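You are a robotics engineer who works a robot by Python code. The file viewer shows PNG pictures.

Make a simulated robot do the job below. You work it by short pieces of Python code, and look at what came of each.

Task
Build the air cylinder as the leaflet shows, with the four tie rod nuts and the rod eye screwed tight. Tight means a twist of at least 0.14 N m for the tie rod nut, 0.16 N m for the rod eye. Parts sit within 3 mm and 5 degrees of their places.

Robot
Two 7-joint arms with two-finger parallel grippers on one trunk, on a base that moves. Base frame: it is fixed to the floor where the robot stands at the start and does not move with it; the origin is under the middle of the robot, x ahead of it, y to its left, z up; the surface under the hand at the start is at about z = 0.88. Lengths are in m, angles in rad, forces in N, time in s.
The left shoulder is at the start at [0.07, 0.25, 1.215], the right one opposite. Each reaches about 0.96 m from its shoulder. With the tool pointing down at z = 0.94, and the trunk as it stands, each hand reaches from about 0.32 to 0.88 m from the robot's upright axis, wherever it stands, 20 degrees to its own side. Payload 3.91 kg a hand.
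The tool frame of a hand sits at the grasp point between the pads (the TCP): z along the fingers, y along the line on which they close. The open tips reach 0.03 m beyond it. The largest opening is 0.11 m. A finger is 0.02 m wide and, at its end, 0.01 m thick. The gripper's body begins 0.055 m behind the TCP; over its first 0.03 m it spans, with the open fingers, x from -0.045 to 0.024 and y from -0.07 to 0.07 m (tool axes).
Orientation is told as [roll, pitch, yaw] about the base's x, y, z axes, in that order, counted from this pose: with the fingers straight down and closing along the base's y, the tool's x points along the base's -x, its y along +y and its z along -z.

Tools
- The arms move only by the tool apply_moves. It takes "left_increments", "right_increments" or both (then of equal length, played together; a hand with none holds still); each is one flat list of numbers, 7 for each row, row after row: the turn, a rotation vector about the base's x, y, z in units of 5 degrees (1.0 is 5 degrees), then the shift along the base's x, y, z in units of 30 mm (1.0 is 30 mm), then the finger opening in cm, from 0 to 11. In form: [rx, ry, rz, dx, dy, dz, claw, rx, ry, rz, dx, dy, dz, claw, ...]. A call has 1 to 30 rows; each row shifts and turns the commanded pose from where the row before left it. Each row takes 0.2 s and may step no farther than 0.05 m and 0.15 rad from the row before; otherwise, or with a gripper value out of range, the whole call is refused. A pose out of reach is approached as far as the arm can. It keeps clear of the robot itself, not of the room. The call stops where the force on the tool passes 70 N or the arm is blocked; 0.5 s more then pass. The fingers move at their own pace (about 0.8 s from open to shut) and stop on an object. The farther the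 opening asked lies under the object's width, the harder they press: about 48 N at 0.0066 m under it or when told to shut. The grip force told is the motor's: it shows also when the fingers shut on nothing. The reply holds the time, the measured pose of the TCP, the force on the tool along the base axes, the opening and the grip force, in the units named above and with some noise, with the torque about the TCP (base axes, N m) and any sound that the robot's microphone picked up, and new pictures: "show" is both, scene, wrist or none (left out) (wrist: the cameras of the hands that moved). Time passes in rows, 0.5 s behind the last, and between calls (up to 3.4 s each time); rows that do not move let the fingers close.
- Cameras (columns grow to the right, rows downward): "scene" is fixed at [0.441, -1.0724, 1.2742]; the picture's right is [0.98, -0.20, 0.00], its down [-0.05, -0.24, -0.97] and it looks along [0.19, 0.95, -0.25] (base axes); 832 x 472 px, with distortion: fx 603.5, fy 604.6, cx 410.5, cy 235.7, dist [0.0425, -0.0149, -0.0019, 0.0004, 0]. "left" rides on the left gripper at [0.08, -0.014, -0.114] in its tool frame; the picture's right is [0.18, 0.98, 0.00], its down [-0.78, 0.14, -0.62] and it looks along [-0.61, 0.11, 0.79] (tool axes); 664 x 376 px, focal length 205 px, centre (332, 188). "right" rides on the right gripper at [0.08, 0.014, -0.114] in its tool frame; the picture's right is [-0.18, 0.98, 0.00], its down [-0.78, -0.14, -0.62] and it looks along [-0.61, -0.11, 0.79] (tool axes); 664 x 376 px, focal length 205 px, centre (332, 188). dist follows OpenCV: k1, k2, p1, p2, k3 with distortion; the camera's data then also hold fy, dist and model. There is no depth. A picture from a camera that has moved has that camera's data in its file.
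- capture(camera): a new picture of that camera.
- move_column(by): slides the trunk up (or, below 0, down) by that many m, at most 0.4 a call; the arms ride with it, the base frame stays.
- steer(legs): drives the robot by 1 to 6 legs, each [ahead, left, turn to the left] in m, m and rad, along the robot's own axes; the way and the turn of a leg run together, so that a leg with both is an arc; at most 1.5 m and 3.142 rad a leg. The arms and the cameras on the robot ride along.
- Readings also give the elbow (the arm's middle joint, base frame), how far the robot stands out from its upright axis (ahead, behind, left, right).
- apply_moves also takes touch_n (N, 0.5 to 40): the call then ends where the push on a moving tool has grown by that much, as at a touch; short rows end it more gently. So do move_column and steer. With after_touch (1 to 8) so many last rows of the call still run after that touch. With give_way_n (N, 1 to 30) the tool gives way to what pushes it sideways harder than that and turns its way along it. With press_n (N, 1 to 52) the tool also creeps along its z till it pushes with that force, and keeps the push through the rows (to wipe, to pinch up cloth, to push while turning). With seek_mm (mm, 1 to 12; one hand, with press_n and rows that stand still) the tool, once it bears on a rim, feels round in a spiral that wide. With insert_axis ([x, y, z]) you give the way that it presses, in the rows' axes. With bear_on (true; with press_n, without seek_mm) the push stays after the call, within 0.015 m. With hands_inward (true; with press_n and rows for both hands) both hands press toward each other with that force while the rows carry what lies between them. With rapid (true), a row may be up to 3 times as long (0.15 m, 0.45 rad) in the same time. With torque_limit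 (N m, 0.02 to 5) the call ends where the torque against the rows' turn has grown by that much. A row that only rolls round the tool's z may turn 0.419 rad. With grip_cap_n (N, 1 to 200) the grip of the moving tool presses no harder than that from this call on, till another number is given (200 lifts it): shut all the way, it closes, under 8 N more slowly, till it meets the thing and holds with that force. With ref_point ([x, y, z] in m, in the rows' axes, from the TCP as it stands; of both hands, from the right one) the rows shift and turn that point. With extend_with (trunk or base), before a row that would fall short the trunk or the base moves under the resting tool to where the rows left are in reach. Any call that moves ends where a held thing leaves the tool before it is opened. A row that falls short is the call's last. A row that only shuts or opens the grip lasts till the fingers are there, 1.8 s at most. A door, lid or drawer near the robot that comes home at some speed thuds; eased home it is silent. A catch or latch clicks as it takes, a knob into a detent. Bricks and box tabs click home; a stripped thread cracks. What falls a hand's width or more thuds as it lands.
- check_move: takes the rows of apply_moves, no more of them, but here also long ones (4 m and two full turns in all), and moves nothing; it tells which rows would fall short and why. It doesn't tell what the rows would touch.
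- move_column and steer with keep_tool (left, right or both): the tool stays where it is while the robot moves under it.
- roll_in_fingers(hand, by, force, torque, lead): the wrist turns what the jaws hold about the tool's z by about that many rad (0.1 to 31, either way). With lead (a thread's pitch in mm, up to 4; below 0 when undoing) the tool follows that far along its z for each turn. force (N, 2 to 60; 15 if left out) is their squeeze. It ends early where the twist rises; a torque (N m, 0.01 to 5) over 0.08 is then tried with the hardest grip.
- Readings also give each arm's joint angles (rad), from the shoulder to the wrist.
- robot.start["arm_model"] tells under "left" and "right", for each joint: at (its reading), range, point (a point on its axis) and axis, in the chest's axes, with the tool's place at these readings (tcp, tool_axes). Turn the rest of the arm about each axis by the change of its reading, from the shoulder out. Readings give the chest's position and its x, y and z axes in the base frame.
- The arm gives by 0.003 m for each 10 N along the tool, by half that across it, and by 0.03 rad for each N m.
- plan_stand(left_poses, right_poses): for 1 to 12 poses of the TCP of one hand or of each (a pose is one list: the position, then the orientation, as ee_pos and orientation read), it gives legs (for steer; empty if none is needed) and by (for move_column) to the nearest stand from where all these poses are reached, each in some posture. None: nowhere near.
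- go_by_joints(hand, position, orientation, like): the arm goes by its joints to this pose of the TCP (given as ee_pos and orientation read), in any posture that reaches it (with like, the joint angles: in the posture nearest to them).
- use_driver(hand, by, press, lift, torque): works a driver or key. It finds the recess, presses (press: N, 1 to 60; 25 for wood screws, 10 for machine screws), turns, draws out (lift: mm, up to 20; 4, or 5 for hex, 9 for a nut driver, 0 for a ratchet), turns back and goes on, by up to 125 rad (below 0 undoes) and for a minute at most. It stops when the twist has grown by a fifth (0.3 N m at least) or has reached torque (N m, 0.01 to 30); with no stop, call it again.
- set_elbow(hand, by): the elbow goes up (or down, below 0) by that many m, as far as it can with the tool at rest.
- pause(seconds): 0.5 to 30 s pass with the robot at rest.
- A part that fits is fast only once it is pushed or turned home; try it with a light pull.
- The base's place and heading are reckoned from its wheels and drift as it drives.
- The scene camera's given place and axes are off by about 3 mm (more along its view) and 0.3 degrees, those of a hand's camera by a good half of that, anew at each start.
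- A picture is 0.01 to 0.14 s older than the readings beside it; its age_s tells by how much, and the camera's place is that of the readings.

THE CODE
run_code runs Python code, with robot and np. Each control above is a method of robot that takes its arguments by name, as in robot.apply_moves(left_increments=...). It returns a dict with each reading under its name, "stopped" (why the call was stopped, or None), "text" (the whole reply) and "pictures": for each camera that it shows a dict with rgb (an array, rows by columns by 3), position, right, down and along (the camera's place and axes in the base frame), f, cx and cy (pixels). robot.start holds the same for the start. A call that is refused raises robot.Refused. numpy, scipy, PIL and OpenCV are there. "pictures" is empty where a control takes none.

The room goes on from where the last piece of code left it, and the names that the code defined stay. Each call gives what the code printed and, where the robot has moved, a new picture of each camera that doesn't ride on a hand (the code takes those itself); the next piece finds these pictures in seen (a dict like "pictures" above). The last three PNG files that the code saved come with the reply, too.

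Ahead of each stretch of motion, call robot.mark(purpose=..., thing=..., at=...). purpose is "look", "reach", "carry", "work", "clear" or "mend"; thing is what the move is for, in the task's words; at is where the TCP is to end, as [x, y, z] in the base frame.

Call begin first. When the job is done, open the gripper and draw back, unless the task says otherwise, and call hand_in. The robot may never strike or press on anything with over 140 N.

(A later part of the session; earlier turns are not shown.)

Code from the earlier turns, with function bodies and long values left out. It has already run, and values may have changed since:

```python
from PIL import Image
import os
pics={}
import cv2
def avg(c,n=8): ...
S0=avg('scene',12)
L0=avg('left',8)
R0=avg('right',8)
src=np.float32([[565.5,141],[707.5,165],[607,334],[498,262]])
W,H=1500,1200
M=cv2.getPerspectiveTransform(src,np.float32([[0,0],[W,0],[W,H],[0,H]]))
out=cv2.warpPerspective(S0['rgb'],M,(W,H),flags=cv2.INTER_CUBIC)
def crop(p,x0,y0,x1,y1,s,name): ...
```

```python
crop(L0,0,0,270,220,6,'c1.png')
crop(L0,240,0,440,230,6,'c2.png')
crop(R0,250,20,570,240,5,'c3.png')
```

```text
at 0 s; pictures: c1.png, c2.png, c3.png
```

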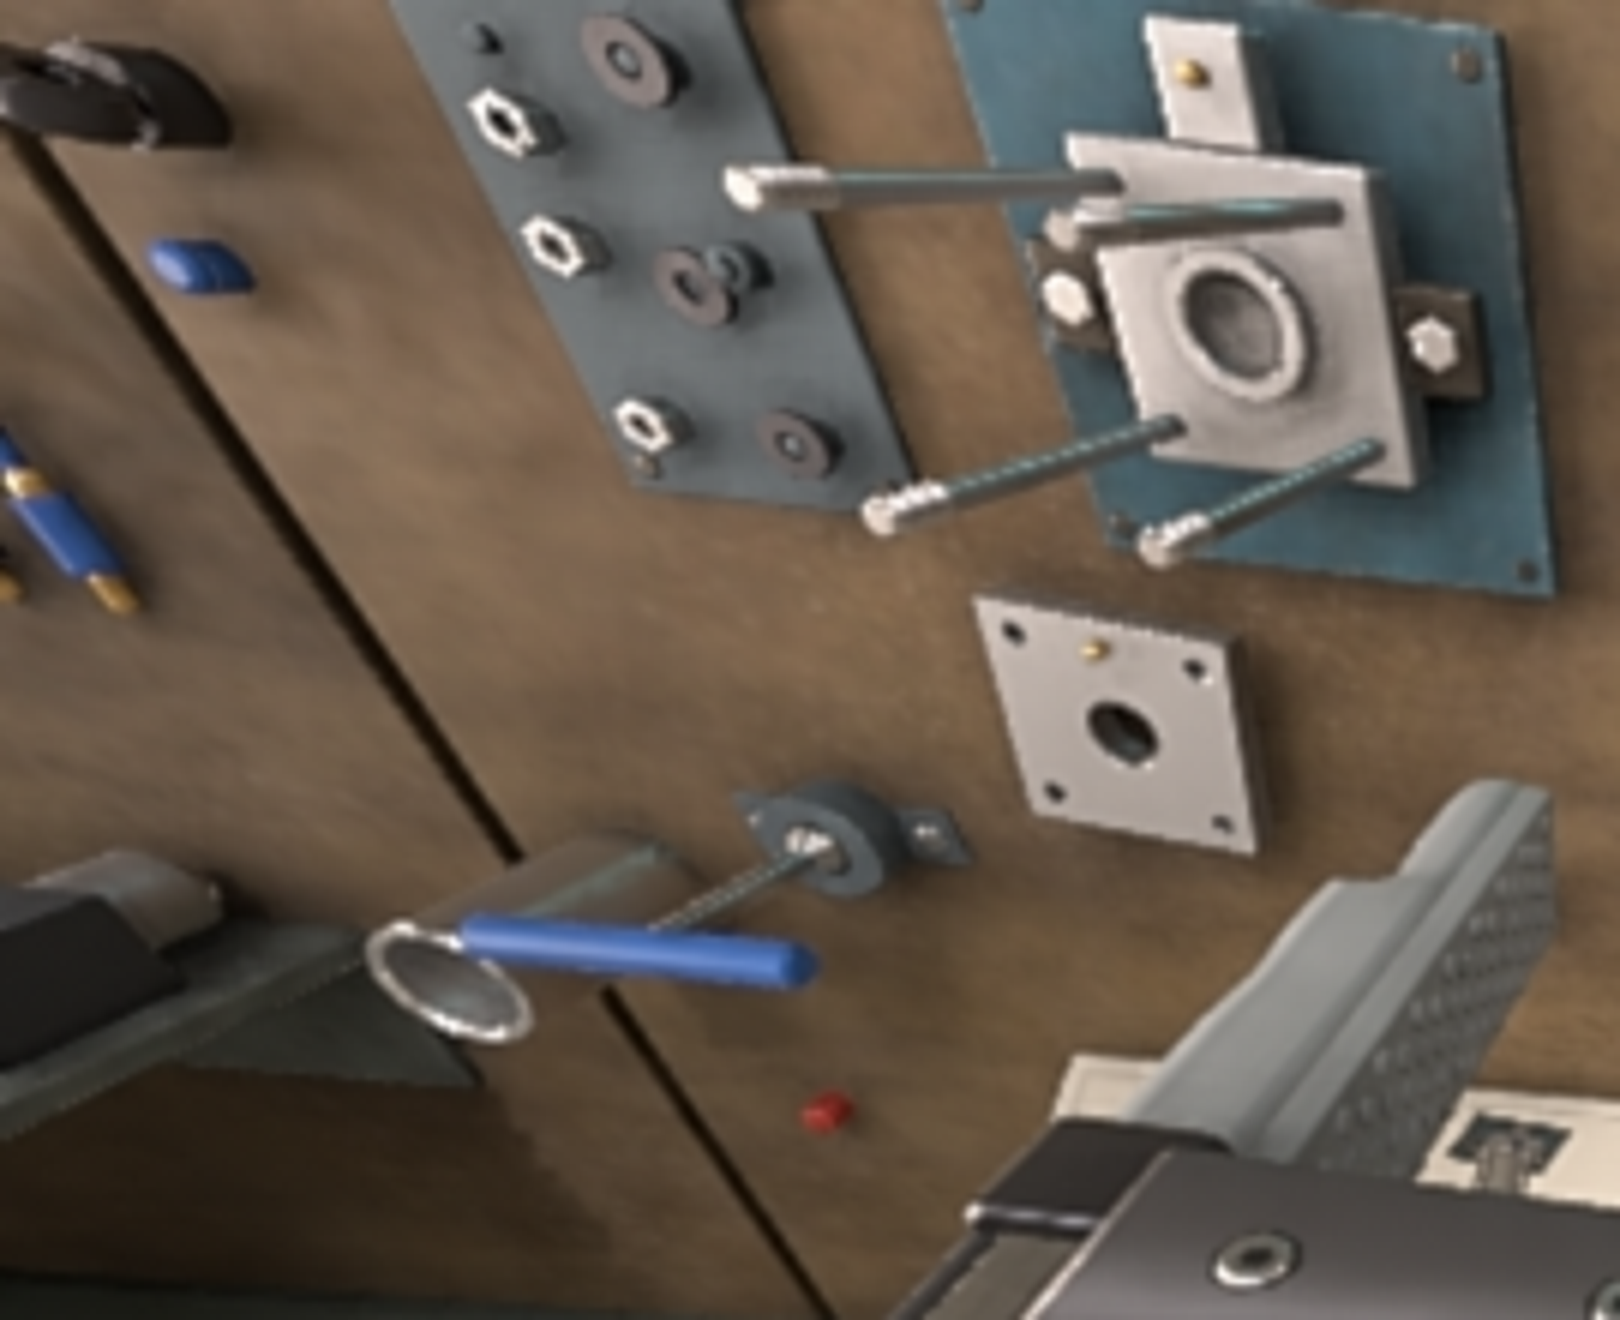

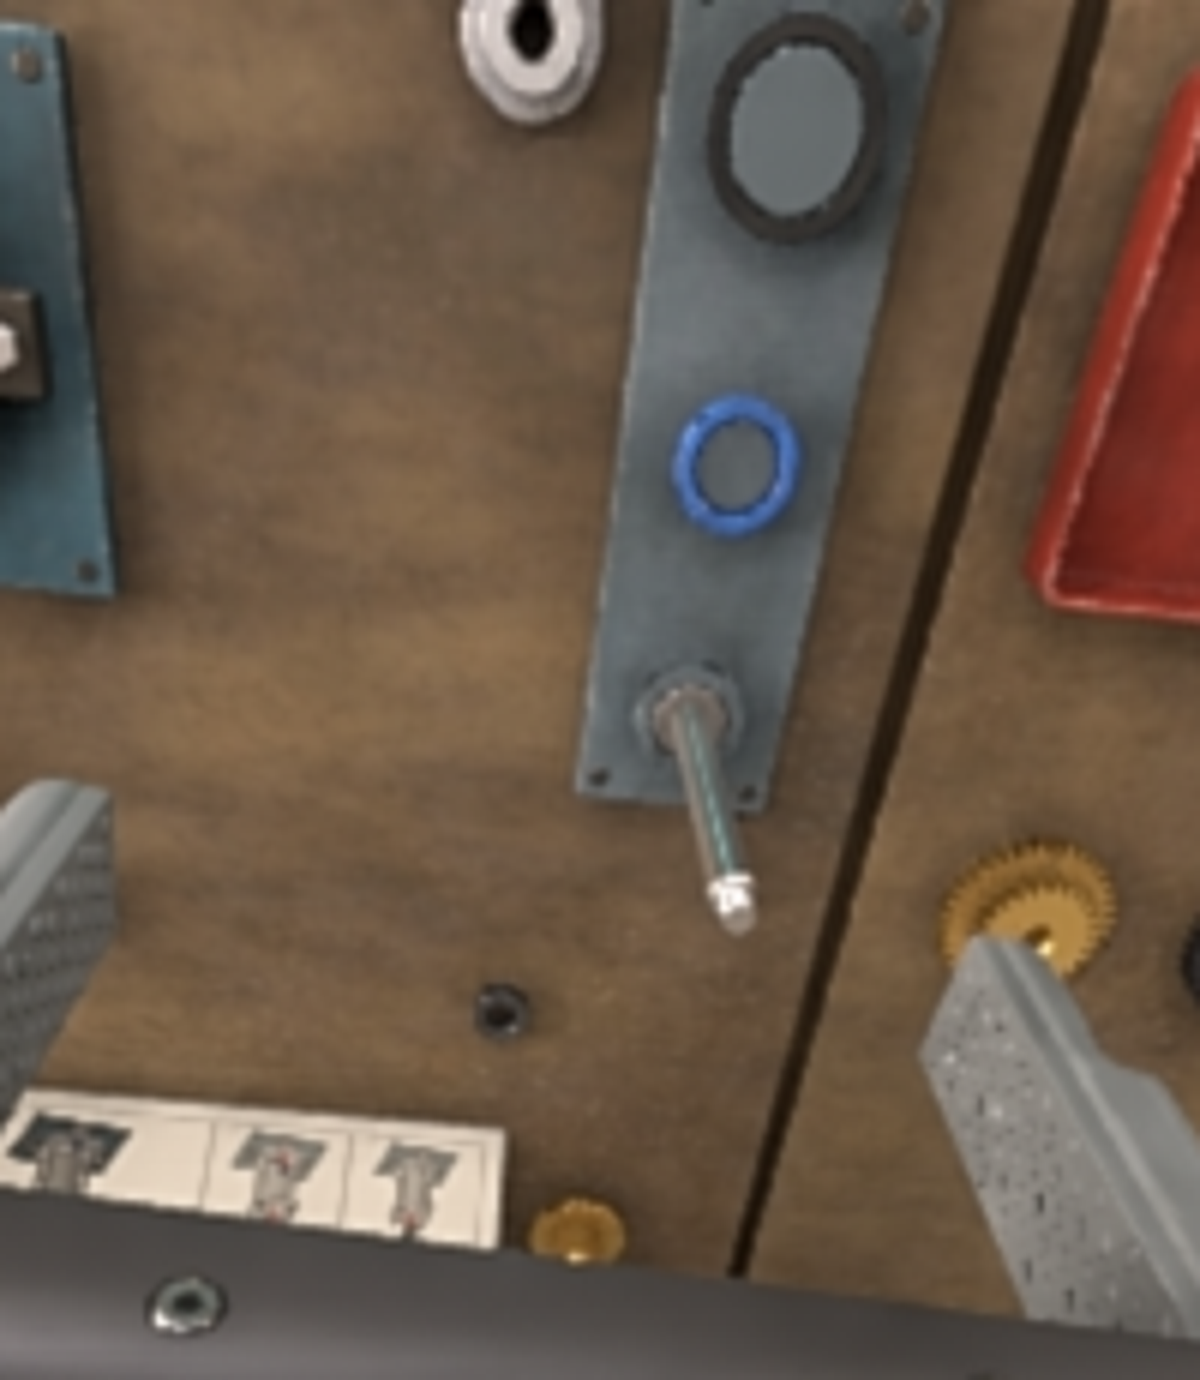

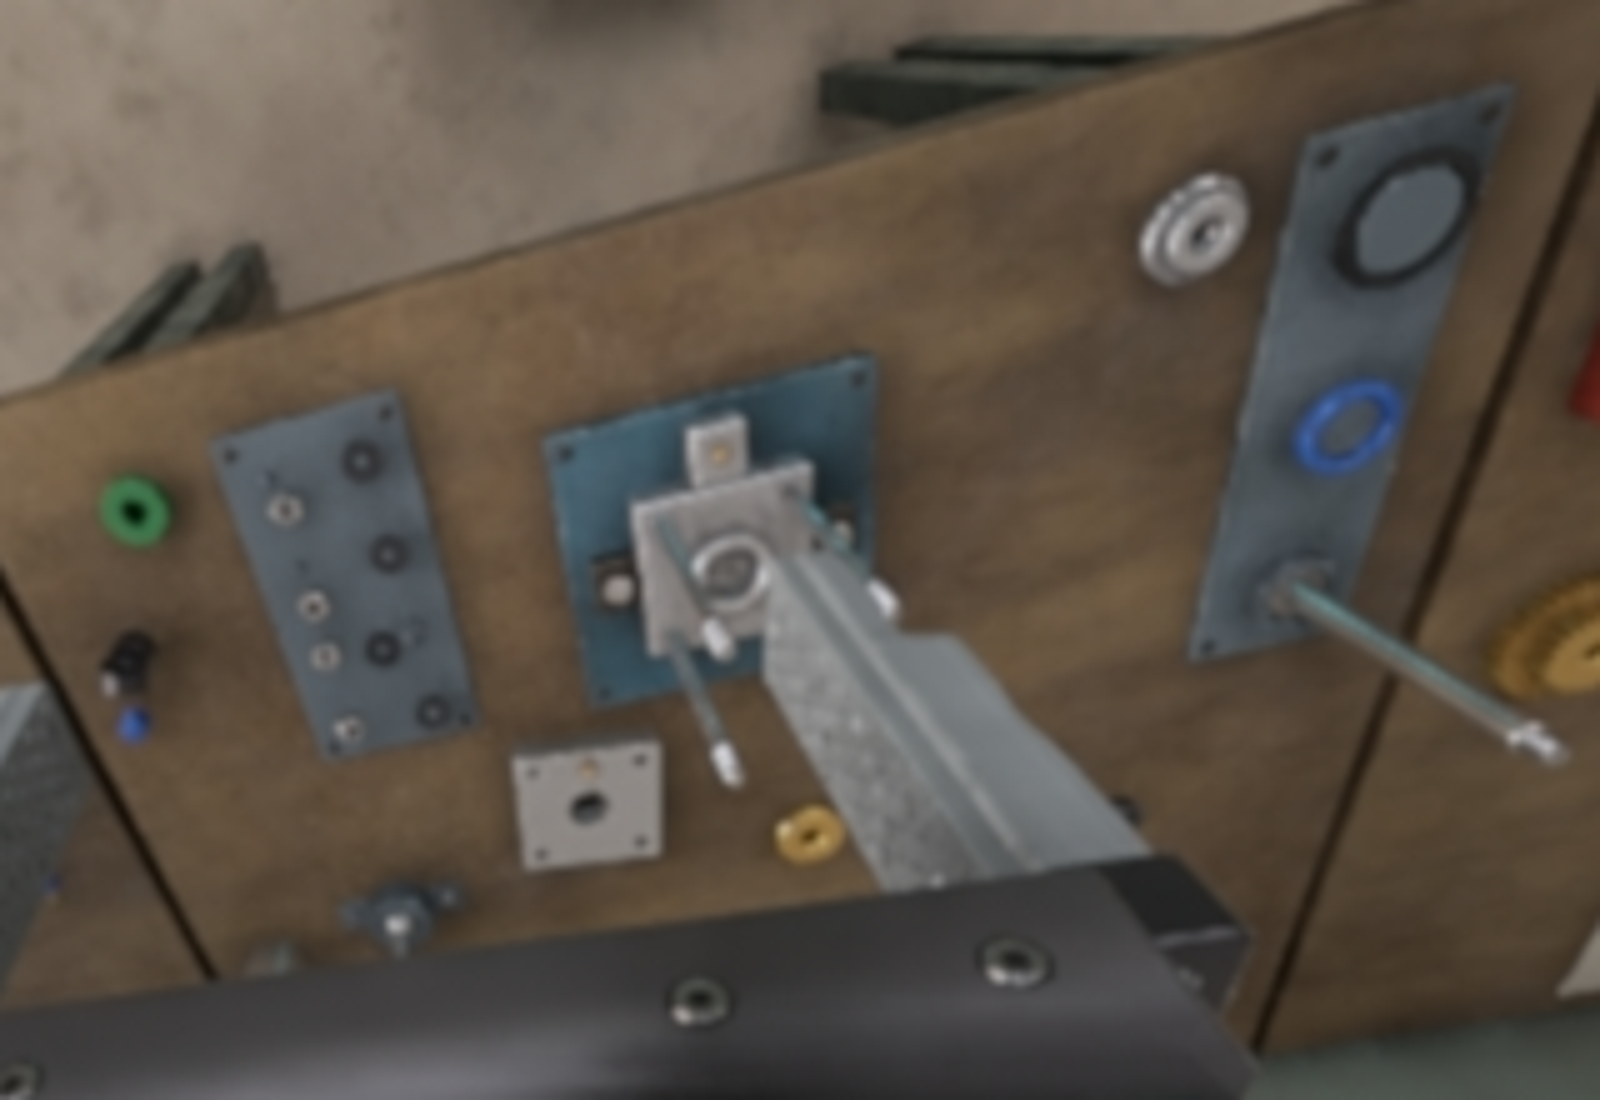

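```python
from scipy.spatial.transform import Rotation as Rot
from scipy.optimize import least_squares
np.set_printoptions(precision=4,suppress=True,linewidth=160)
def camR(p):
    R=np.array([p['right'],p['down'],p['along']],float)
    U,_,Vt=np.linalg.svd(R); return U@Vt
def proj(p,X,d=None):
    X=np.atleast_2d(X); R=camR(p); C=np.array(p['position'],float)
    if d is not None:
        C=C+R.T@d[:3]; R=Rot.from_rotvec(d[3:]).as_matrix()@R
    Y=(X-C)@R.T; x=Y[:,0]/Y[:,2]; y=Y[:,1]/Y[:,2]
    if 'dist' in p:
        k1,k2,p1,p2,k3=p['dist']; r2=x*x+y*y; k=1+k1*r2+k2*r2**2+k3*r2**3
        x,y=x*k+2*p1*x*y+p2*(r2+2*x*x), y*k+p1*(r2+2*y*y)+2*p2*x*y
    return np.c_[p['f']*x+p['cx'],p.get('fy',p['f'])*y+p['cy']]
def ray(p,uv,d=None):
    R=camR(p); C=np.array(p['position'],float)
    if d is not None:
        C=C+R.T@d[:3]; R=Rot.from_rotvec(d[3:]).as_matrix()@R
    x=(uv[0]-p['cx'])/p['f']; y=(uv[1]-p['cy'])/p.get('fy',p['f'])
    if 'dist' in p:
        x,y=cv2.undistortPoints(np.array([[[x,y]]],float),np.eye(3),np.array(p['dist'],float))[0,0]
    v=R.T@np.array([x,y,1.]); return C,v/np.linalg.norm(v)
def onz(p,uv,z,d=None):
    C,v=ray(p,uv,d); return C+v*(z-C[2])/v[2]
def cv(x0,y0,s,D): return {k:np.array([x0+v[0]/s,y0+v[1]/s]) for k,v in D.items()}
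oS=cv(280,170,6,dict(pNL=(412,977),pNR=(930,917),pFL=(328,792),pFR=(788,746),At=(514,347),Bt=(748,331),Ct=(467,297),Dt=(687,288),Ab=(526,838),Bb=(752,815),Cb=(481,762),Db=(696,738),spig=(613,746),port1=(402,787),fC=(1076,859),fD=(1299,844),fA=(1139,949),fB=(1374,934),fc=(1222,895),port2=(1101,876),w1=(386,1122),w2=(595,1095),w3=(853,1137),w4=(995,1046),n1=(484,1212),n2=(724,1184),n3=(858,1170),n4=(1066,1143),green=(480,1415),bcap=(1145,1455),gold=(1248,737),bump=(1131,548),pist=(186,637),oring=(200,552),blue=(449,526),rodt=(686,88),t1=(309,1156),t2=(365,1323),t3=(1156,1213)))
oS.update(cv(440,230,6,dict(rcap=(1507,790),tube=(1150,587))))
oL=cv(0,0,6,dict(pFL=(1465,63),pFR=(1526,571),pNR=(1120,526),At=(742,187),Bt=(880,515),Ct=(1063,228),Dt=(1157,548),Ab=(1118,183),Bb=(1178,426),Cb=(1334,211),Db=(1375,447),spig=(1237,322),port1=(1186,72),fC=(1194,666),fD=(1222,824),fA=(1013,631),fB=(1054,792),fc=(1123,732),port2=(1093,650),w2=(627,61),w3=(695,287),w4=(792,443),n2=(502,122),n3=(551,243),n4=(641,425),bcap=(172,263),rcap=(820,1116),tube=(450,981),t3=(646,465)))
oL.update(cv(240,0,6,dict(oring=(797,128),blue=(736,464),pist=(531,28),rodt=(738,917),bump=(501,1012))))
oR=cv(250,20,5,dict(pNL=(565,453),pFL=(857,379),pNR=(604,695),At=(720,648),Bt=(732,776),Ct=(886,605),port1=(721,453),fC=(640,760),fD=(641,842),fA=(532,772),fB=(541,854),fc=(588,807),port2=(588,768),w1=(361,460),w2=(387,553),w3=(382,649),w4=(433,712),n1=(285,509),n2=(313,605),n3=(325,656),n4=(347,729),green=(134,511),bcap=(133,725),gold=(810,834),pist=(1203,231),oring=(1408,217),blue=(1348,427),rodt=(1555,750),t1=(386,412),t2=(231,455),t3=(335,747)))
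def tri(rays):
    A=np.zeros((3,3));b=np.zeros(3)
    for C,v in rays:
        P=np.eye(3)-np.outer(v,v);A+=P;b+=P@C
    return np.linalg.solve(A,b)
views=[(S0,oS),(L0,oL),(R0,oR)]
names=[k for k in oS if sum(k in o for _,o in views)>=2]
X0=np.array([tri([ray(p,o[k]) for p,o in views if k in o]) for k in names])
sig=[np.r_[.003,.003,.005,[np.radians(.3)]*3],np.r_[[.002]*3,[np.radians(.2)]*3],np.r_[[.002]*3,[np.radians(.2)]*3]]
def res(z):
    d=z[:18].reshape(3,6);X=z[18:].reshape(-1,3);r=[]
    for i,(p,o) in enumerate(views):
        idx=[j for j,k in enumerate(names) if k in o]
        r.append(((proj(p,X[idx],d[i])-np.array([o[names[j]] for j in idx]))/0.35).ravel())
        r.append(d[i]/sig[i])
    return np.concatenate(r)
s=least_squares(res,np.r_[np.zeros(18),X0.ravel()],loss='soft_l1')
D=s.x[:18].reshape(3,6);X=s.x[18:].reshape(-1,3);print(D, s.cost)
P=dict(zip(names,X))
for k,x0 in zip(names,X0):
    print(k,P[k],x0,[np.round(proj(p,P[k],D[i])[0]-o[k],1) for i,(p,o) in enumerate(views) if k in o])
print('gland',onz(L0,(240+577/6,1240/6),0.89,D[1]))
for uv in src: print('leaf',onz(S0,uv,0.88,D[0]))
```

```text
[[ 0.0027  0.0013  0.0023  0.0013 -0.0025 -0.004 ]
 [ 0.0008 -0.002  -0.0015  0.0034  0.0007  0.0009]
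 [-0.0002  0.0015  0.0003 -0.0013  0.0053 -0.0028]] 24.971097287719687
pNL [ 0.5273 -0.1947  0.8904] [ 0.5244 -0.1924  0.8923] [array([ 0.1, -0. ]), array([-0. , -0.2])]
pNR [ 0.6686 -0.1859  0.8913] [ 0.6667 -0.1829  0.8943] [array([ 0.3, -0.2]), array([ 0.2, -0.2]), array([-0.4, -0.4])]
pFL [ 0.5172 -0.0545  0.8907] [ 0.5153 -0.0529  0.8931] [array([-0. , -0.2]), array([0.1, 0.1]), array([-0.5, -0.3])]
pFR [ 0.6588 -0.0441  0.89  ] [ 0.6562 -0.0427  0.8933] [array([ 0., -0.]), array([ 0., -0.])]
At [ 0.5629 -0.1542  1.0472] [ 0.5607 -0.1521  1.0496] [array([0.1, 0. ]), array([-0.1,  0. ]), array([ 0.1, -0.1])]
Bt [ 0.6262 -0.1492  1.0471] [ 0.6238 -0.1465  1.0497] [array([-0.,  0.]), array([-0.1,  0.2]), array([ 0. , -0.3])]
Ct [ 0.5581 -0.0903  1.0462] [ 0.5555 -0.0887  1.0485] [array([0. , 0.2]), array([-0. , -0.2]), array([0.2, 0.7])]
Dt [ 0.6219 -0.0857  1.0452] [ 0.6192 -0.0831  1.0484] [array([ 0.4, -0.1]), array([ 0.1, -0.3])]
Ab [ 0.5633 -0.1524  0.9096] [ 0.5613 -0.1508  0.9118] [array([ 0.1, -0. ]), array([ 0. , -0.1])]
Bb [ 0.627  -0.1487  0.9097] [ 0.6248 -0.1467  0.9124] [array([ 0.2, -0.1]), array([ 0.1, -0.2])]
Cb [ 0.5588 -0.0901  0.9093] [ 0.5567 -0.0888  0.9117] [array([ 0., -0.]), array([ 0., -0.])]
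Db [ 0.6223 -0.0856  0.91  ] [ 0.62   -0.0839  0.9129] [array([-0.1,  0. ]), array([-0. ,  0.1])]
spig [ 0.5921 -0.1185  0.9216] [ 0.59   -0.1167  0.9241] [array([-0.4,  0.1]), array([-0.1,  0.4])]
port1 [ 0.5328 -0.1236  0.9162] [ 0.5308 -0.122   0.9184] [array([ 0.1, -0. ]), array([ 0. , -0.1]), array([-0.,  0.])]
fC [ 0.7143 -0.1676  0.8968] [ 0.712  -0.1647  0.9   ] [array([ 0. , -0.1]), array([0. , 0.1]), array([-0.2, -0.4])]
fD [ 0.7788 -0.1697  0.8968] [ 0.7761 -0.1666  0.9   ] [array([ 0.2, -0.2]), array([ 0.1, -0.2]), array([-0.1, -0.2])]
fA [ 0.7127 -0.2316  0.8968] [ 0.7105 -0.2287  0.8994] [array([0.1, 0. ]), array([-0.1, -0. ]), array([ 0.2, -0.1])]
fB [ 0.7766 -0.2339  0.8966] [ 0.7744 -0.2304  0.8996] [array([ 0.2, -0.2]), array([ 0.1, -0.2]), array([-0.1, -0.3])]
fc [ 0.7457 -0.2006  0.8966] [ 0.7432 -0.1975  0.8994] [array([ 0.1, -0. ]), array([ 0. , -0.1]), array([ 0.1, -0. ])]
port2 [ 0.7117 -0.1991  0.9042] [ 0.7092 -0.1961  0.9068] [array([-0.1,  0.1]), array([-0. ,  0.1]), array([0. , 0.2])]
w1 [ 0.5104 -0.2954  0.8987] [ 0.5078 -0.2928  0.9001] [array([-0.1,  0. ]), array([0. , 0.2])]
w2 [ 0.5601 -0.292   0.8988] [ 0.5585 -0.2895  0.9006] [array([0., 0.]), array([ 0. , -0.1]), array([0.1, 0.2])]
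w3 [ 0.6191 -0.3064  0.8888] [ 0.6175 -0.3037  0.8907] [array([-0.1,  0.1]), array([-0.1,  0.1]), array([0.2, 0.1])]
w4 [ 0.6593 -0.2853  0.8988] [ 0.6575 -0.2818  0.901 ] [array([-0.1, -0. ]), array([0.1, 0.1]), array([-0.2,  0.1])]
n1 [ 0.5278 -0.3394  0.8961] [ 0.5256 -0.3365  0.8974] [array([ 0., -0.]), array([-0. , -0.1])]
n2 [ 0.5824 -0.3378  0.8962] [ 0.581 -0.335  0.898] [array([ 0.1, -0. ]), array([ 0. , -0.1]), array([0.1, 0.1])]
n3 [ 0.6129 -0.3387  0.8969] [ 0.6115 -0.3354  0.8987] [array([-0.1, -0. ]), array([-0. ,  0.1]), array([-0.1, -0.1])]
n4 [ 0.663  -0.3354  0.8967] [ 0.6613 -0.3327  0.8987] [array([0.1, 0.1]), array([-0.1, -0.1]), array([0.5, 0. ])]
green [ 0.5168 -0.4177  0.892 ] [ 0.5148 -0.4145  0.8927] [array([-0.1,  0. ]), array([0.1, 0.3])]
bcap [ 0.6414 -0.4633  0.8941] [ 0.6398 -0.4593  0.8948] [array([-0.4,  0.1]), array([-0. ,  0.4]), array([-0.1,  0.9])]
gold [ 0.8013 -0.0597  0.8874] [ 0.7973 -0.0565  0.8901] [array([-0.1,  0.1]), array([0. , 0.2])]
bump [0.8231 0.1356 0.889 ] [0.8181 0.135  0.8938] [array([-0.2,  0.1]), array([-0.1,  0.5])]
pist [0.4826 0.0916 0.8935] [0.48   0.0919 0.8956] [array([-0.1,  0.1]), array([-0. , -0.1]), array([0.2, 0.4])]
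oring [0.491  0.1738 0.8983] [0.4885 0.174  0.9006] [array([-0.4, -0. ]), array([0. , 0.2]), array([-0.1,  0. ])]
blue [0.5808 0.1794 0.9002] [0.5776 0.1794 0.9037] [array([-0. ,  0.1]), array([-0.2,  0.1]), array([ 0.1, -0.1])]
rodt [0.6705 0.187  1.0549] [0.6658 0.1857 1.0593] [array([-0.,  0.]), array([ 0.1, -0.1]), array([-0. ,  0.3])]
t1 [ 0.4935 -0.2798  0.8844] [ 0.4911 -0.2773  0.8858] [array([ 0., -0.]), array([-0., -0.])]
t2 [ 0.4991 -0.3615  0.8843] [ 0.4973 -0.3587  0.8854] [array([ 0.1, -0. ]), array([-0.1, -0.3])]
t3 [ 0.6802 -0.3502  0.885 ] [ 0.6788 -0.3462  0.887 ] [array([ 0.1, -0.1]), array([ 0.1, -0. ]), array([-0.4, -0.1])]
rcap [ 0.9782 -0.3972  0.8932] [ 0.9758 -0.3937  0.8954] [array([-0.,  0.]), array([-0. ,  0.1])]
tube [ 0.8603 -0.4325  0.9682] [ 0.8584 -0.4284  0.97  ] [array([-0.1,  0.1]), array([-0. ,  0.3])]
gland [0.9565 0.1978 0.89  ]
leaf [2.2309 2.5898 0.88  ]
leaf [2.3487 1.3845 0.88  ]
leaf [ 0.93   -0.2612  0.88  ]
leaf [0.8952 0.1459 0.88  ]
at 0 s; pictures: none, as the robot has not moved
```

```python
crop(S0,220,0,400,115,9,'c1.png')
crop(S0,335,175,425,335,10,'c2.png')
crop(S0,290,245,420,295,12,'c3.png')
```

```text
at 0 s; pictures: c1.png, c2.png, c3.png
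```

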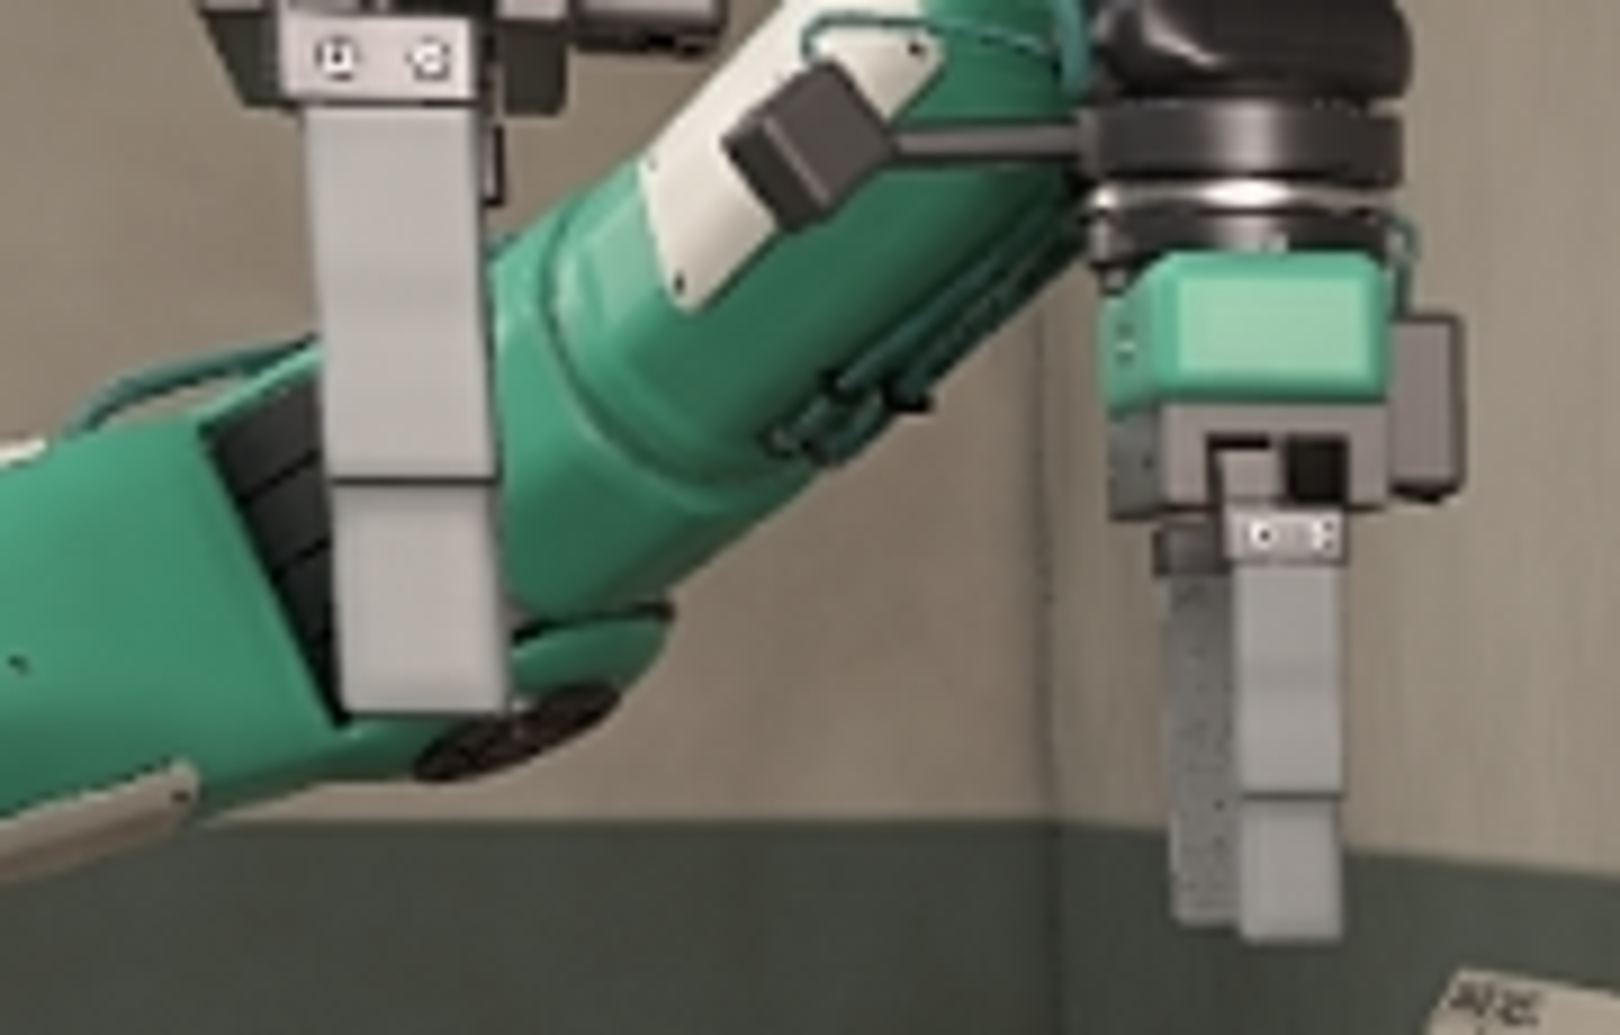

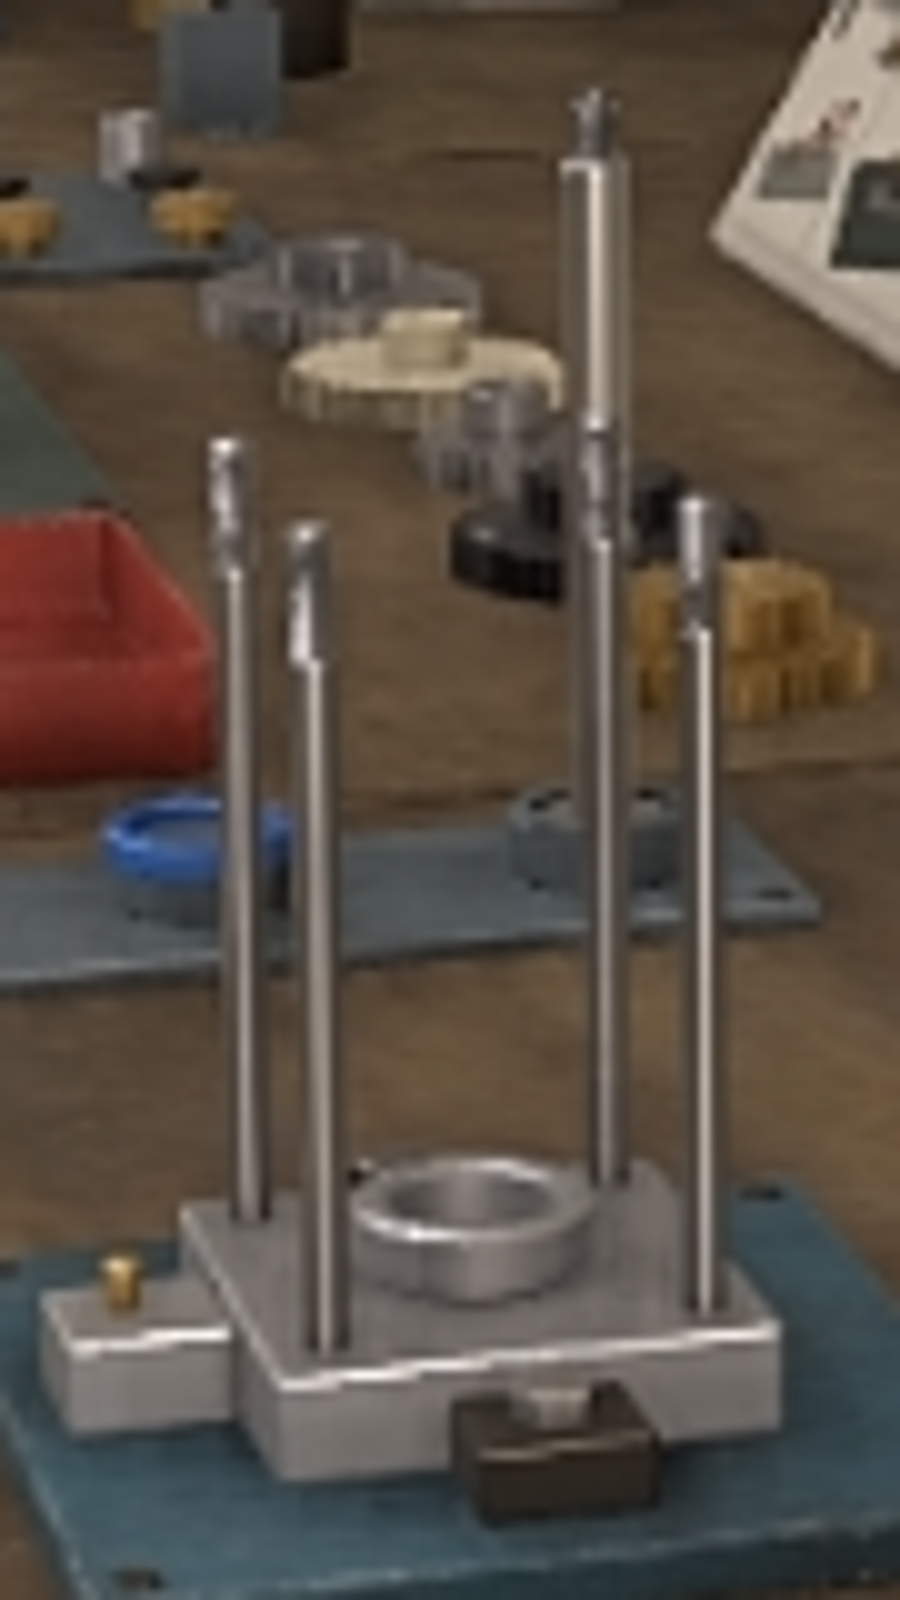

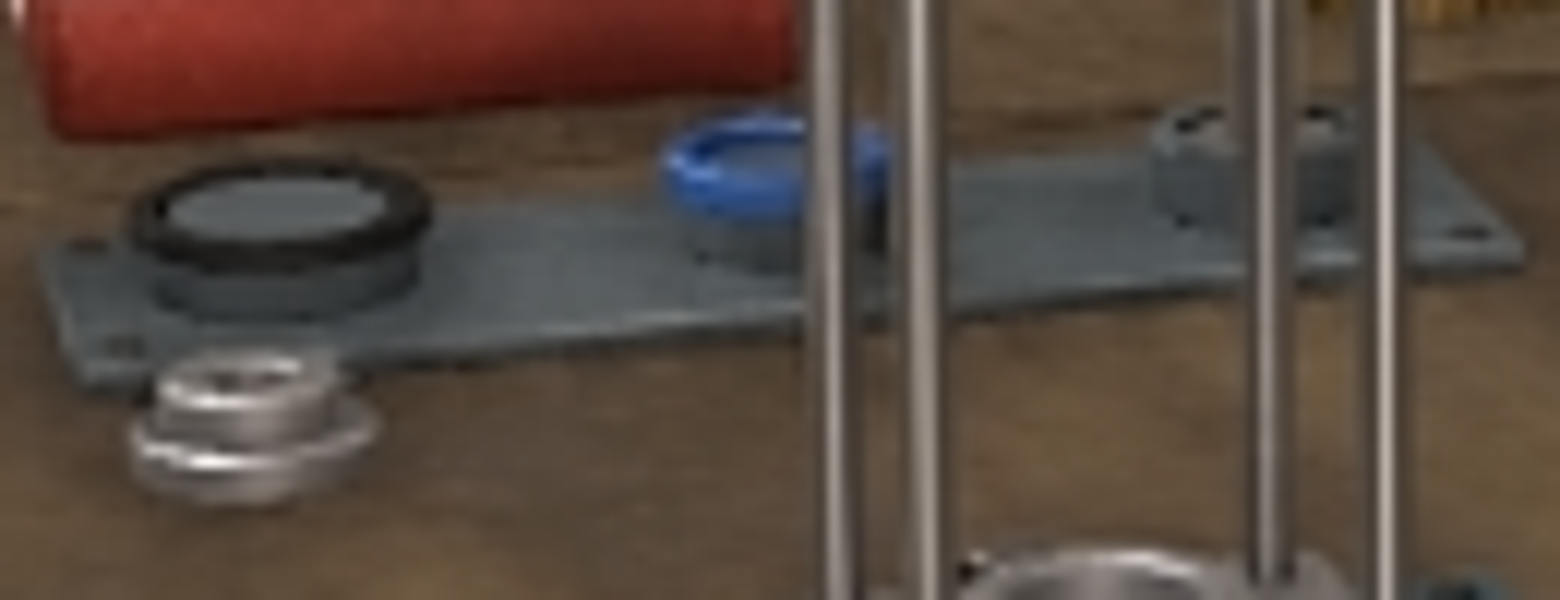

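```python
R0m=np.diag([-1.,1,-1])
def Rof(o): return Rot.from_euler('xyz',o).as_matrix()@R0m
def oof(R): return Rot.from_matrix(R@R0m.T).as_euler('xyz')
st=robot.start
pl=np.array(st['left_ee_pos']);Rl=Rof(st['left_orientation'])
pr=np.array(st['right_ee_pos']);Rr=Rof(st['right_orientation'])
def onplane(p,uv,P0,n,d=None):
    C,v=ray(p,uv,d); return C+v*((P0-C)@n)/(v@n)
def T(px,yt,p0=pl,R=Rl):
    uv=(220+px[0]/9,px[1]/9); X=onplane(S0,uv,p0+R[:,1]*yt,R[:,1],D[0]); return (R.T@(X-p0))*1000
for n,px,yt in [('tipL',(1242,940),-.064),('tipR',(1340,940),-.064),('stepL',(1240,797),-.068),('stepR',(1342,797),-.068),('blockL',(1228,562),-.07),('blockR',(1345,562),-.07),('blocktop',(1228,510),-.07),('palmL',(1162,508),-.065),('palmR',(1385,508),-.065),('greenL',(1150,400),-.065),('greenR',(1388,400),-.065),('greentop',(1388,255),-.065),('boxR',(1462,495),-.03),('boxRt',(1462,315),-.03),('flL',(1085,150),0),('flR',(1400,150),0),('camL',(722,145),-.014),('camB',(790,232),-.03),('camT',(825,60),-.03),('camR',(898,150),-.03)]:
    print(n,T(px,yt))
for n,px,yt in [('tipL',(343,712),-.064),('tipR',(508,712),-.064),('stepL',(333,482),-.068),('blockL',(280,100),-.07),('blockR',(478,100),-.07),('boxR',(728,40),-.0)]:
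    print('R',n,T(px,yt,pr,Rr))
def width(p,uvl,uvr,X,d):
    C,a=ray(p,uvl,d);C,b=ray(p,uvr,d);ang=np.arccos(a@b);return 2*np.linalg.norm(X-C)*np.sin(ang/2)*1000
def w(x0,y0,s,xl,xr,y,k): return round(width(S0,(x0+xl/s,y0+y/s),(x0+xr/s,y0+y/s),P[k],D[0]),1)
print('oring',w(290,245,12,128,433,212,'oring'),w(290,245,12,168,388,208,'oring'),'stand',w(290,245,12,150,420,270,'oring'))
print('pist',w(290,245,12,130,380,428,'pist'),w(290,245,12,155,340,385,'pist'))
print('spig',w(335,175,10,355,592,1205,'spig'),w(335,175,10,388,555,1200,'spig'))
print('tie',w(335,175,10,295,340,900,'Ab'),'rod',w(335,175,10,562,632,300,'rodt'),w(335,175,10,575,615,130,'rodt'))
print('tube',w(440,230,6,1022,1279,587,'tube'),w(440,230,6,1040,1260,587,'tube'))
print('gold',w(280,170,6,1181,1317,745,'gold'),'bump',w(280,170,6,1096,1167,560,'bump'),'green',w(280,170,6,396,567,1440,'green'),w(280,170,6,441,518,1415,'green'))
print('wash',w(280,170,6,342,431,1128,'w1'),'nut',w(280,170,6,449,519,1225,'n1'),'bcap',w(280,170,6,1105,1185,1480,'bcap'))
# finger inner corners seen from the left camera
for n,uv,yt in [('L tip cam side',(240+108/6,792/6),-.055),('R tip a',(240+975/6,938/6),.055),('R tip b',(240+922/6,1055/6),.055)]:
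    X=onplane(L0,uv,pl+Rl[:,1]*yt,Rl[:,1],D[1]); print(n,Rl.T@(X-pl)*1000)
for n,uv in [('tip outer',(240+1030/6,945/6)),('step in',(240+1100/6,1062/6)),('step out',(240+1160/6,1080/6)),('Lstep in',(1400/6,878/6)),('Lstep out',(1333/6,882/6)),('Ltip out',(1480/6,783/6)),('Lbase out',(1120/6,1120/6))]:
    X=onplane(L0,uv,pl+Rl[:,0]*0.010,Rl[:,0],D[1]); print(n,Rl.T@(X-pl)*1000)
```

```text
tipL [ 12.0426 -64.      31.2847]
tipR [ -7.9882 -64.      31.4818]
stepL [ 12.1854 -68.       3.2341]
stepR [ -8.4495 -68.       3.3309]
blockL [ 13.6051 -70.     -41.6736]
blockR [ -9.7547 -70.     -41.7582]
blocktop [ 13.3342 -70.     -51.4596]
palmL [ 25.8359 -65.     -51.9194]
palmR [-18.7296 -65.     -52.1669]
greenL [ 27.5732 -65.     -72.097 ]
greenR [-19.7337 -65.     -72.5366]
greentop [-20.2654 -65.     -99.5359]
boxR [-39.9961 -30.     -55.9308]
boxRt [-40.5492 -30.     -90.8524]
flL [  32.4333   -0.     -123.6858]
flR [ -32.8977   -0.     -124.8534]
camL [ 106.2994  -14.     -121.9233]
camB [  94.4137  -30.     -104.6197]
camT [  86.0014  -30.     -136.533 ]
camR [  72.4549  -30.     -120.2482]
R tipL [ 12.818  -64.      31.4475]
R tipR [ -8.0192 -64.      31.3661]
R stepL [ 12.0002 -68.       3.3137]
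R blockL [ 15.195  -70.     -41.7033]
R blockR [ -8.8771 -70.     -42.3306]
R boxR [-42.8159  -0.     -57.7275]
oring 53.2 38.4 stand 47.1
pist 40.9 30.3
spig 40.0 28.2
tie 7.4 rod 15.0 8.6
tube 50.1 42.9
gold 41.8 bump 25.6 green 34.1 15.4
wash 20.5 nut 15.5 bcap 15.5
L tip cam side [ 17.2204 -55.      19.7699]
R tip a [10.9758 55.     33.0247]
R tip b [-8.5628 55.     33.1904]
tip outer [10.     64.1635 35.7626]
step in [10.     64.0644  7.7501]
step out [10.     70.9824  5.8268]
Lstep in [ 10.     -67.6355   8.0601]
Lstep out [ 10.     -73.3666   5.0545]
Ltip out [ 10.     -67.5534  34.0057]
Lbase out [ 10.     -72.9314 -35.9708]
at 0 s; pictures: none, as the robot has not moved
```

```python
AM=robot.start['arm_model']
CH=dict(p=np.array(st['chest position']),R=np.array(st['chest axes']).T)
def fk(hand,q,ch=None):
    ch=ch or CH; m=AM[hand]; R=np.eye(3); t=np.zeros(3); pts=[]
    for i in range(7):
        a=np.array(m['axis'][i]);a=a/np.linalg.norm(a);p=np.array(m['point'][i])
        pts.append(ch['p']+ch['R']@(R@p+t))
        Ri=Rot.from_rotvec(a*(q[i]-m['at'][i])).as_matrix()
        t=R@(p-Ri@p)+t; R=R@Ri
    return ch['p']+ch['R']@(R@np.array(m['tcp'])+t), ch['R']@R@np.array(m['tool_axes']).T, np.array(pts)
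def ik(hand,p,R,q0,w=0.02):
    rg=np.array(AM[hand]['range'])
    def f(q):
        pp,RR,_=fk(hand,q); return np.r_[(pp-p)*10,Rot.from_matrix(RR@R.T).as_rotvec()*2,w*(q-q0)]
    s=least_squares(f,np.clip(q0,rg[:,0]+1e-3,rg[:,1]-1e-3),bounds=(rg[:,0],rg[:,1])); return s.x,np.linalg.norm(s.fun[:6])
def Rt(head,tilt,top=True):
    h=np.array([np.cos(np.radians(head)),np.sin(np.radians(head)),0]);k=np.array([0,0,1.]);t=np.radians(tilt)
    z=np.sin(t)*h-np.cos(t)*k; x=np.cos(t)*h+np.sin(t)*k
    if not top: x=-x
    return np.c_[x,np.cross(z,x),z]
print(fk('left',st['left_joint angles'])[:2])
for sgn in (1,-1):
    q=np.array(st['left_joint angles']); print('roll dir',sgn)
    for s_ in np.linspace(0,1,11)[1:]:
        R=Rt(-20,62*s_,False)@Rot.from_rotvec([0,0,np.radians(-20*(1-s_))+sgn*np.pi*s_]).as_matrix()
        p=pl+(np.array([0.47,0.18,0.97])-pl)*s_
        q,e=ik('left',p,R,q)
        if round(s_*10)%2==0: print(q,round(e,3),fk('left',q)[2][3])
for uv in [(280+55/6,170+365/6),(280+85/6,170+440/6),(280+462/6,170+412/6),(280+395/6,170+340/6)]: print('tray top',onz(S0,uv,0.91,D[0]))
print(onz(S0,(280+90/6,170+518/6),0.88,D[0]))
print(tri([ray(S0,(440+640/6,230+300/6),D[0]),ray(L0,(800/6,962/6),D[1])]),tri([ray(S0,(440+880/6,230+450/6),D[0]),ray(L0,(475/6,935/6),D[1])]))
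for uv in [(565.5,141),(707.5,165)]: print(onplane(S0,uv,np.array([0.9125,-0.058,0.88]),np.array([-0.85,-0.073,0.52]),D[0]))
r=robot.capture(camera='left'); print(r.keys()); 
for i in range(4): print(robot.capture(camera='left')['pictures']['left']['position'])
```

```text
(array([0.5885, 0.1203, 1.2628]), array([[-1.    , -0.0005,  0.0034],
       [-0.0005,  1.    ,  0.0007],
       [-0.0034,  0.0007, -1.    ]]))
roll dir 1
[ 1.7316  0.638  -1.3187  1.8286 -1.5186  1.7303 -2.6377] 0.0 [0.3976 0.4722 1.2737]
[ 2.4316  0.594  -2.3166  2.1568 -1.5743  0.8464 -3.002 ] 0.218 [0.3016 0.4612 1.4643]
[ 2.4582  0.5105 -2.5656  2.3603 -2.3272  0.6753 -3.002 ] 0.224 [0.3066 0.4355 1.4797]
[ 2.2427  0.2997 -2.5656  2.5004 -2.7596  1.1877 -3.002 ] 0.735 [0.3819 0.3572 1.4422]
[ 2.3073 -0.4014 -2.5656  2.5133 -2.3992  1.405  -3.002 ] 1.442 [0.3508 0.0832 1.4475]
roll dir -1
[ 1.765   0.6444 -1.3619  1.829  -1.4982  1.7008 -1.3827] 0.0 [0.3943 0.4742 1.2835]
[ 1.6436  0.7854 -1.3659  2.0988 -1.7526  1.519  -0.7146] 0.0 [0.3654 0.5185 1.2411]
[ 1.4366  0.9069 -1.3497  2.3165 -2.1174  1.3848 -0.0511] 0.0 [0.3298 0.5526 1.1848]
[ 1.1157  1.008  -1.3122  2.4563 -2.5943  1.2565  0.5854] 0.0 [0.2784 0.5775 1.1191]
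[-0.1362  0.1017 -0.0882  2.4805 -2.8623  1.2584 -0.1256] 0.012 [0.0354 0.2884 0.8184]
tray top [0.4455 0.4146 0.91  ]
tray top [0.455  0.2917 0.91  ]
tray top [0.6007 0.3025 0.91  ]
tray top [0.5873 0.4283 0.91  ]
[0.4553 0.2882 0.88  ]
[ 0.8136 -0.2806  0.9847] [ 0.8212 -0.3887  0.9857]
[1.0512 0.1728 1.139 ]
[ 1.0873 -0.2418  1.1398]
dict_keys(['stopped', 'text', 'taken', 'pictures'])
[0.5142 0.1033 1.3725]
[0.5142 0.1033 1.3725]
[0.5142 0.1033 1.3725]
[0.5142 0.1033 1.3725]
at 0 s; pictures: none, as the robot has not moved
```

```python
CYL=np.array([0.5925,-0.1193])
def tcp_for(G,R,g): return np.array(G)-R@np.array(g)
gg=[-0.004,0,0.024]
keys=[('oring',(0.491,0.174,0.896),-40),('oring',(0.491,0.174,0.896),-60),('cyl',(*CYL,0.915),-41),('cylhi',(*CYL,1.10),-41),('pist',(0.483,0.092,0.888),-41),('blue',(0.581,0.179,0.897),-41),('blue',(0.581,0.179,0.897),-70),('rod',(0.6705,0.187,1.03),-41),('gold',(0.80,-0.06,0.885),-41),('bump',(0.823,0.136,0.885),-41),('gland',(0.956,0.198,0.9),0)]
def ik_el(hand,p,R,q0,ez):
    rg=np.array(AM[hand]['range'])
    def f(q):
        pp,RR,pts=fk(hand,q); return np.r_[(pp-p)*10,Rot.from_matrix(RR@R.T).as_rotvec()*2,0.5*(pts[3][2]-ez),0.002*(q-q0)]
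    s=least_squares(f,np.clip(q0,rg[:,0]+1e-3,rg[:,1]-1e-3),bounds=(rg[:,0],rg[:,1])); return s.x,np.linalg.norm(s.fun[:6])
for n,G,h in keys:
    R=Rt(h,62);p=tcp_for(G,R,gg)
    for ez in (1.0,1.1,1.2):
        q,e=ik_el('left',p,R,np.array([1.1,1.0,-1.3,2.0,-2.3,1.0,0.6]),ez)
        print(n,h,q.round(2),round(e,3),fk('left',q)[2][3].round(2))
```

```text
oring -40 [ 0.14  1.02 -0.67  2.29 -2.69  0.57  0.45] 0.0 [0.12 0.58 1.  ]
oring -40 [ 0.36  1.12 -0.93  2.29 -2.86  0.52  0.72] 0.005 [0.15 0.6  1.04]
oring -40 [ 0.38  1.13 -0.95  2.29 -2.86  0.51  0.73] 0.015 [0.15 0.6  1.05]
oring -60 [ 0.16  1.01 -0.55  2.15 -1.77  0.58 -0.51] 0.0 [0.12 0.58 1.  ]
oring -60 [ 0.71  1.21 -1.25  2.15 -1.77  0.26 -0.35] 0.0 [0.18 0.62 1.1 ]
oring -60 [ 1.36  1.2  -2.01  2.15 -2.86  0.04  0.86] 0.002 [0.23 0.62 1.17]
cyl -41 [ 0.77  0.3  -1.17  1.85 -2.86  0.93  0.66] 0.111 [0.34 0.35 0.94]
cyl -41 [ 0.9   0.34 -1.31  1.85 -2.86  0.91  0.82] 0.119 [0.37 0.36 0.98]
cyl -41 [ 1.02  0.36 -1.45  1.85 -2.86  0.89  0.98] 0.131 [0.4  0.37 1.02]
cylhi -41 [ 0.97  0.19 -0.97  1.99 -2.7   1.31  0.62] 0.0 [0.4  0.31 1.  ]
cylhi -41 [ 1.25  0.32 -1.27  1.99 -2.61  1.15  0.93] 0.0 [0.44 0.36 1.1 ]
cylhi -41 [ 1.53  0.37 -1.56  1.99 -2.58  1.    1.21] 0.0 [0.45 0.37 1.2 ]
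pist -41 [ 0.24  0.81 -0.82  2.29 -2.86  0.75  0.5 ] 0.007 [0.15 0.53 0.94]
pist -41 [ 0.26  0.82 -0.84  2.29 -2.86  0.74  0.52] 0.018 [0.16 0.53 0.94]
pist -41 [ 0.28  0.83 -0.86  2.29 -2.86  0.74  0.54] 0.029 [0.16 0.53 0.95]
blue -41 [ 0.42  0.96 -0.79  2.06 -2.41  0.54  0.26] 0.0 [0.18 0.57 1.  ]
blue -41 [ 0.95  1.09 -1.46  2.06 -2.84  0.37  0.91] 0.0 [0.24 0.6  1.1 ]
blue -41 [ 0.99  1.09 -1.51  2.06 -2.86  0.36  0.95] 0.009 [0.24 0.6  1.11]
blue -70 [ 0.51  0.91 -0.73  1.81 -1.36  0.77 -0.93] 0.0 [0.21 0.56 1.  ]
blue -70 [ 0.98  1.06 -1.38  1.81 -0.95  0.48 -1.15] 0.0 [0.25 0.59 1.1 ]
blue -70 [ 1.54  1.01 -2.13  1.81 -0.06  0.32 -1.87] 0.0 [0.3  0.58 1.2 ]
rod -41 [ 0.67  0.8  -0.59  1.93 -2.09  0.88  0.02] 0.0 [0.26 0.53 1.  ]
rod -41 [ 1.01  0.99 -1.09  1.93 -2.06  0.61  0.24] 0.0 [0.27 0.57 1.1 ]
rod -41 [ 1.51  1.04 -1.72  1.93 -2.16  0.36  0.56] 0.0 [0.29 0.58 1.2 ]
gold -41 [ 0.97  0.24 -1.15  1.2  -2.42  0.5   0.25] 0.0 [0.4  0.33 1.  ]
gold -41 [ 1.28  0.28 -1.7   1.2  -2.59  0.3   0.92] 0.0 [0.44 0.34 1.1 ]
gold -41 [ 1.41  0.25 -1.94  1.2  -2.86  0.24  1.41] 0.005 [0.46 0.33 1.15]
bump -41 [ 0.89  0.51 -0.95  1.23 -1.86  0.52 -0.38] 0.0 [0.35 0.43 1.  ]
bump -41 [ 1.23  0.6  -1.59  1.23 -1.52  0.2  -0.27] 0.0 [0.39 0.46 1.1 ]
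bump -41 [ 1.56  0.5  -2.22  1.23  1.4   0.14 -2.76] 0.0 [0.43 0.43 1.2 ]
gland 0 [ 1.12  0.25 -1.09  0.74 -2.86  0.55  0.86] 0.004 [0.43 0.33 1.05]
gland 0 [ 1.27  0.29 -1.55  0.74 -2.73  0.5   1.18] 0.0 [0.44 0.34 1.1 ]
gland 0 [ 1.57  0.13 -2.55  0.74 -2.57  0.31  2.01] 0.0 [0.47 0.29 1.2 ]
at 0 s; pictures: none, as the robot has not moved
```

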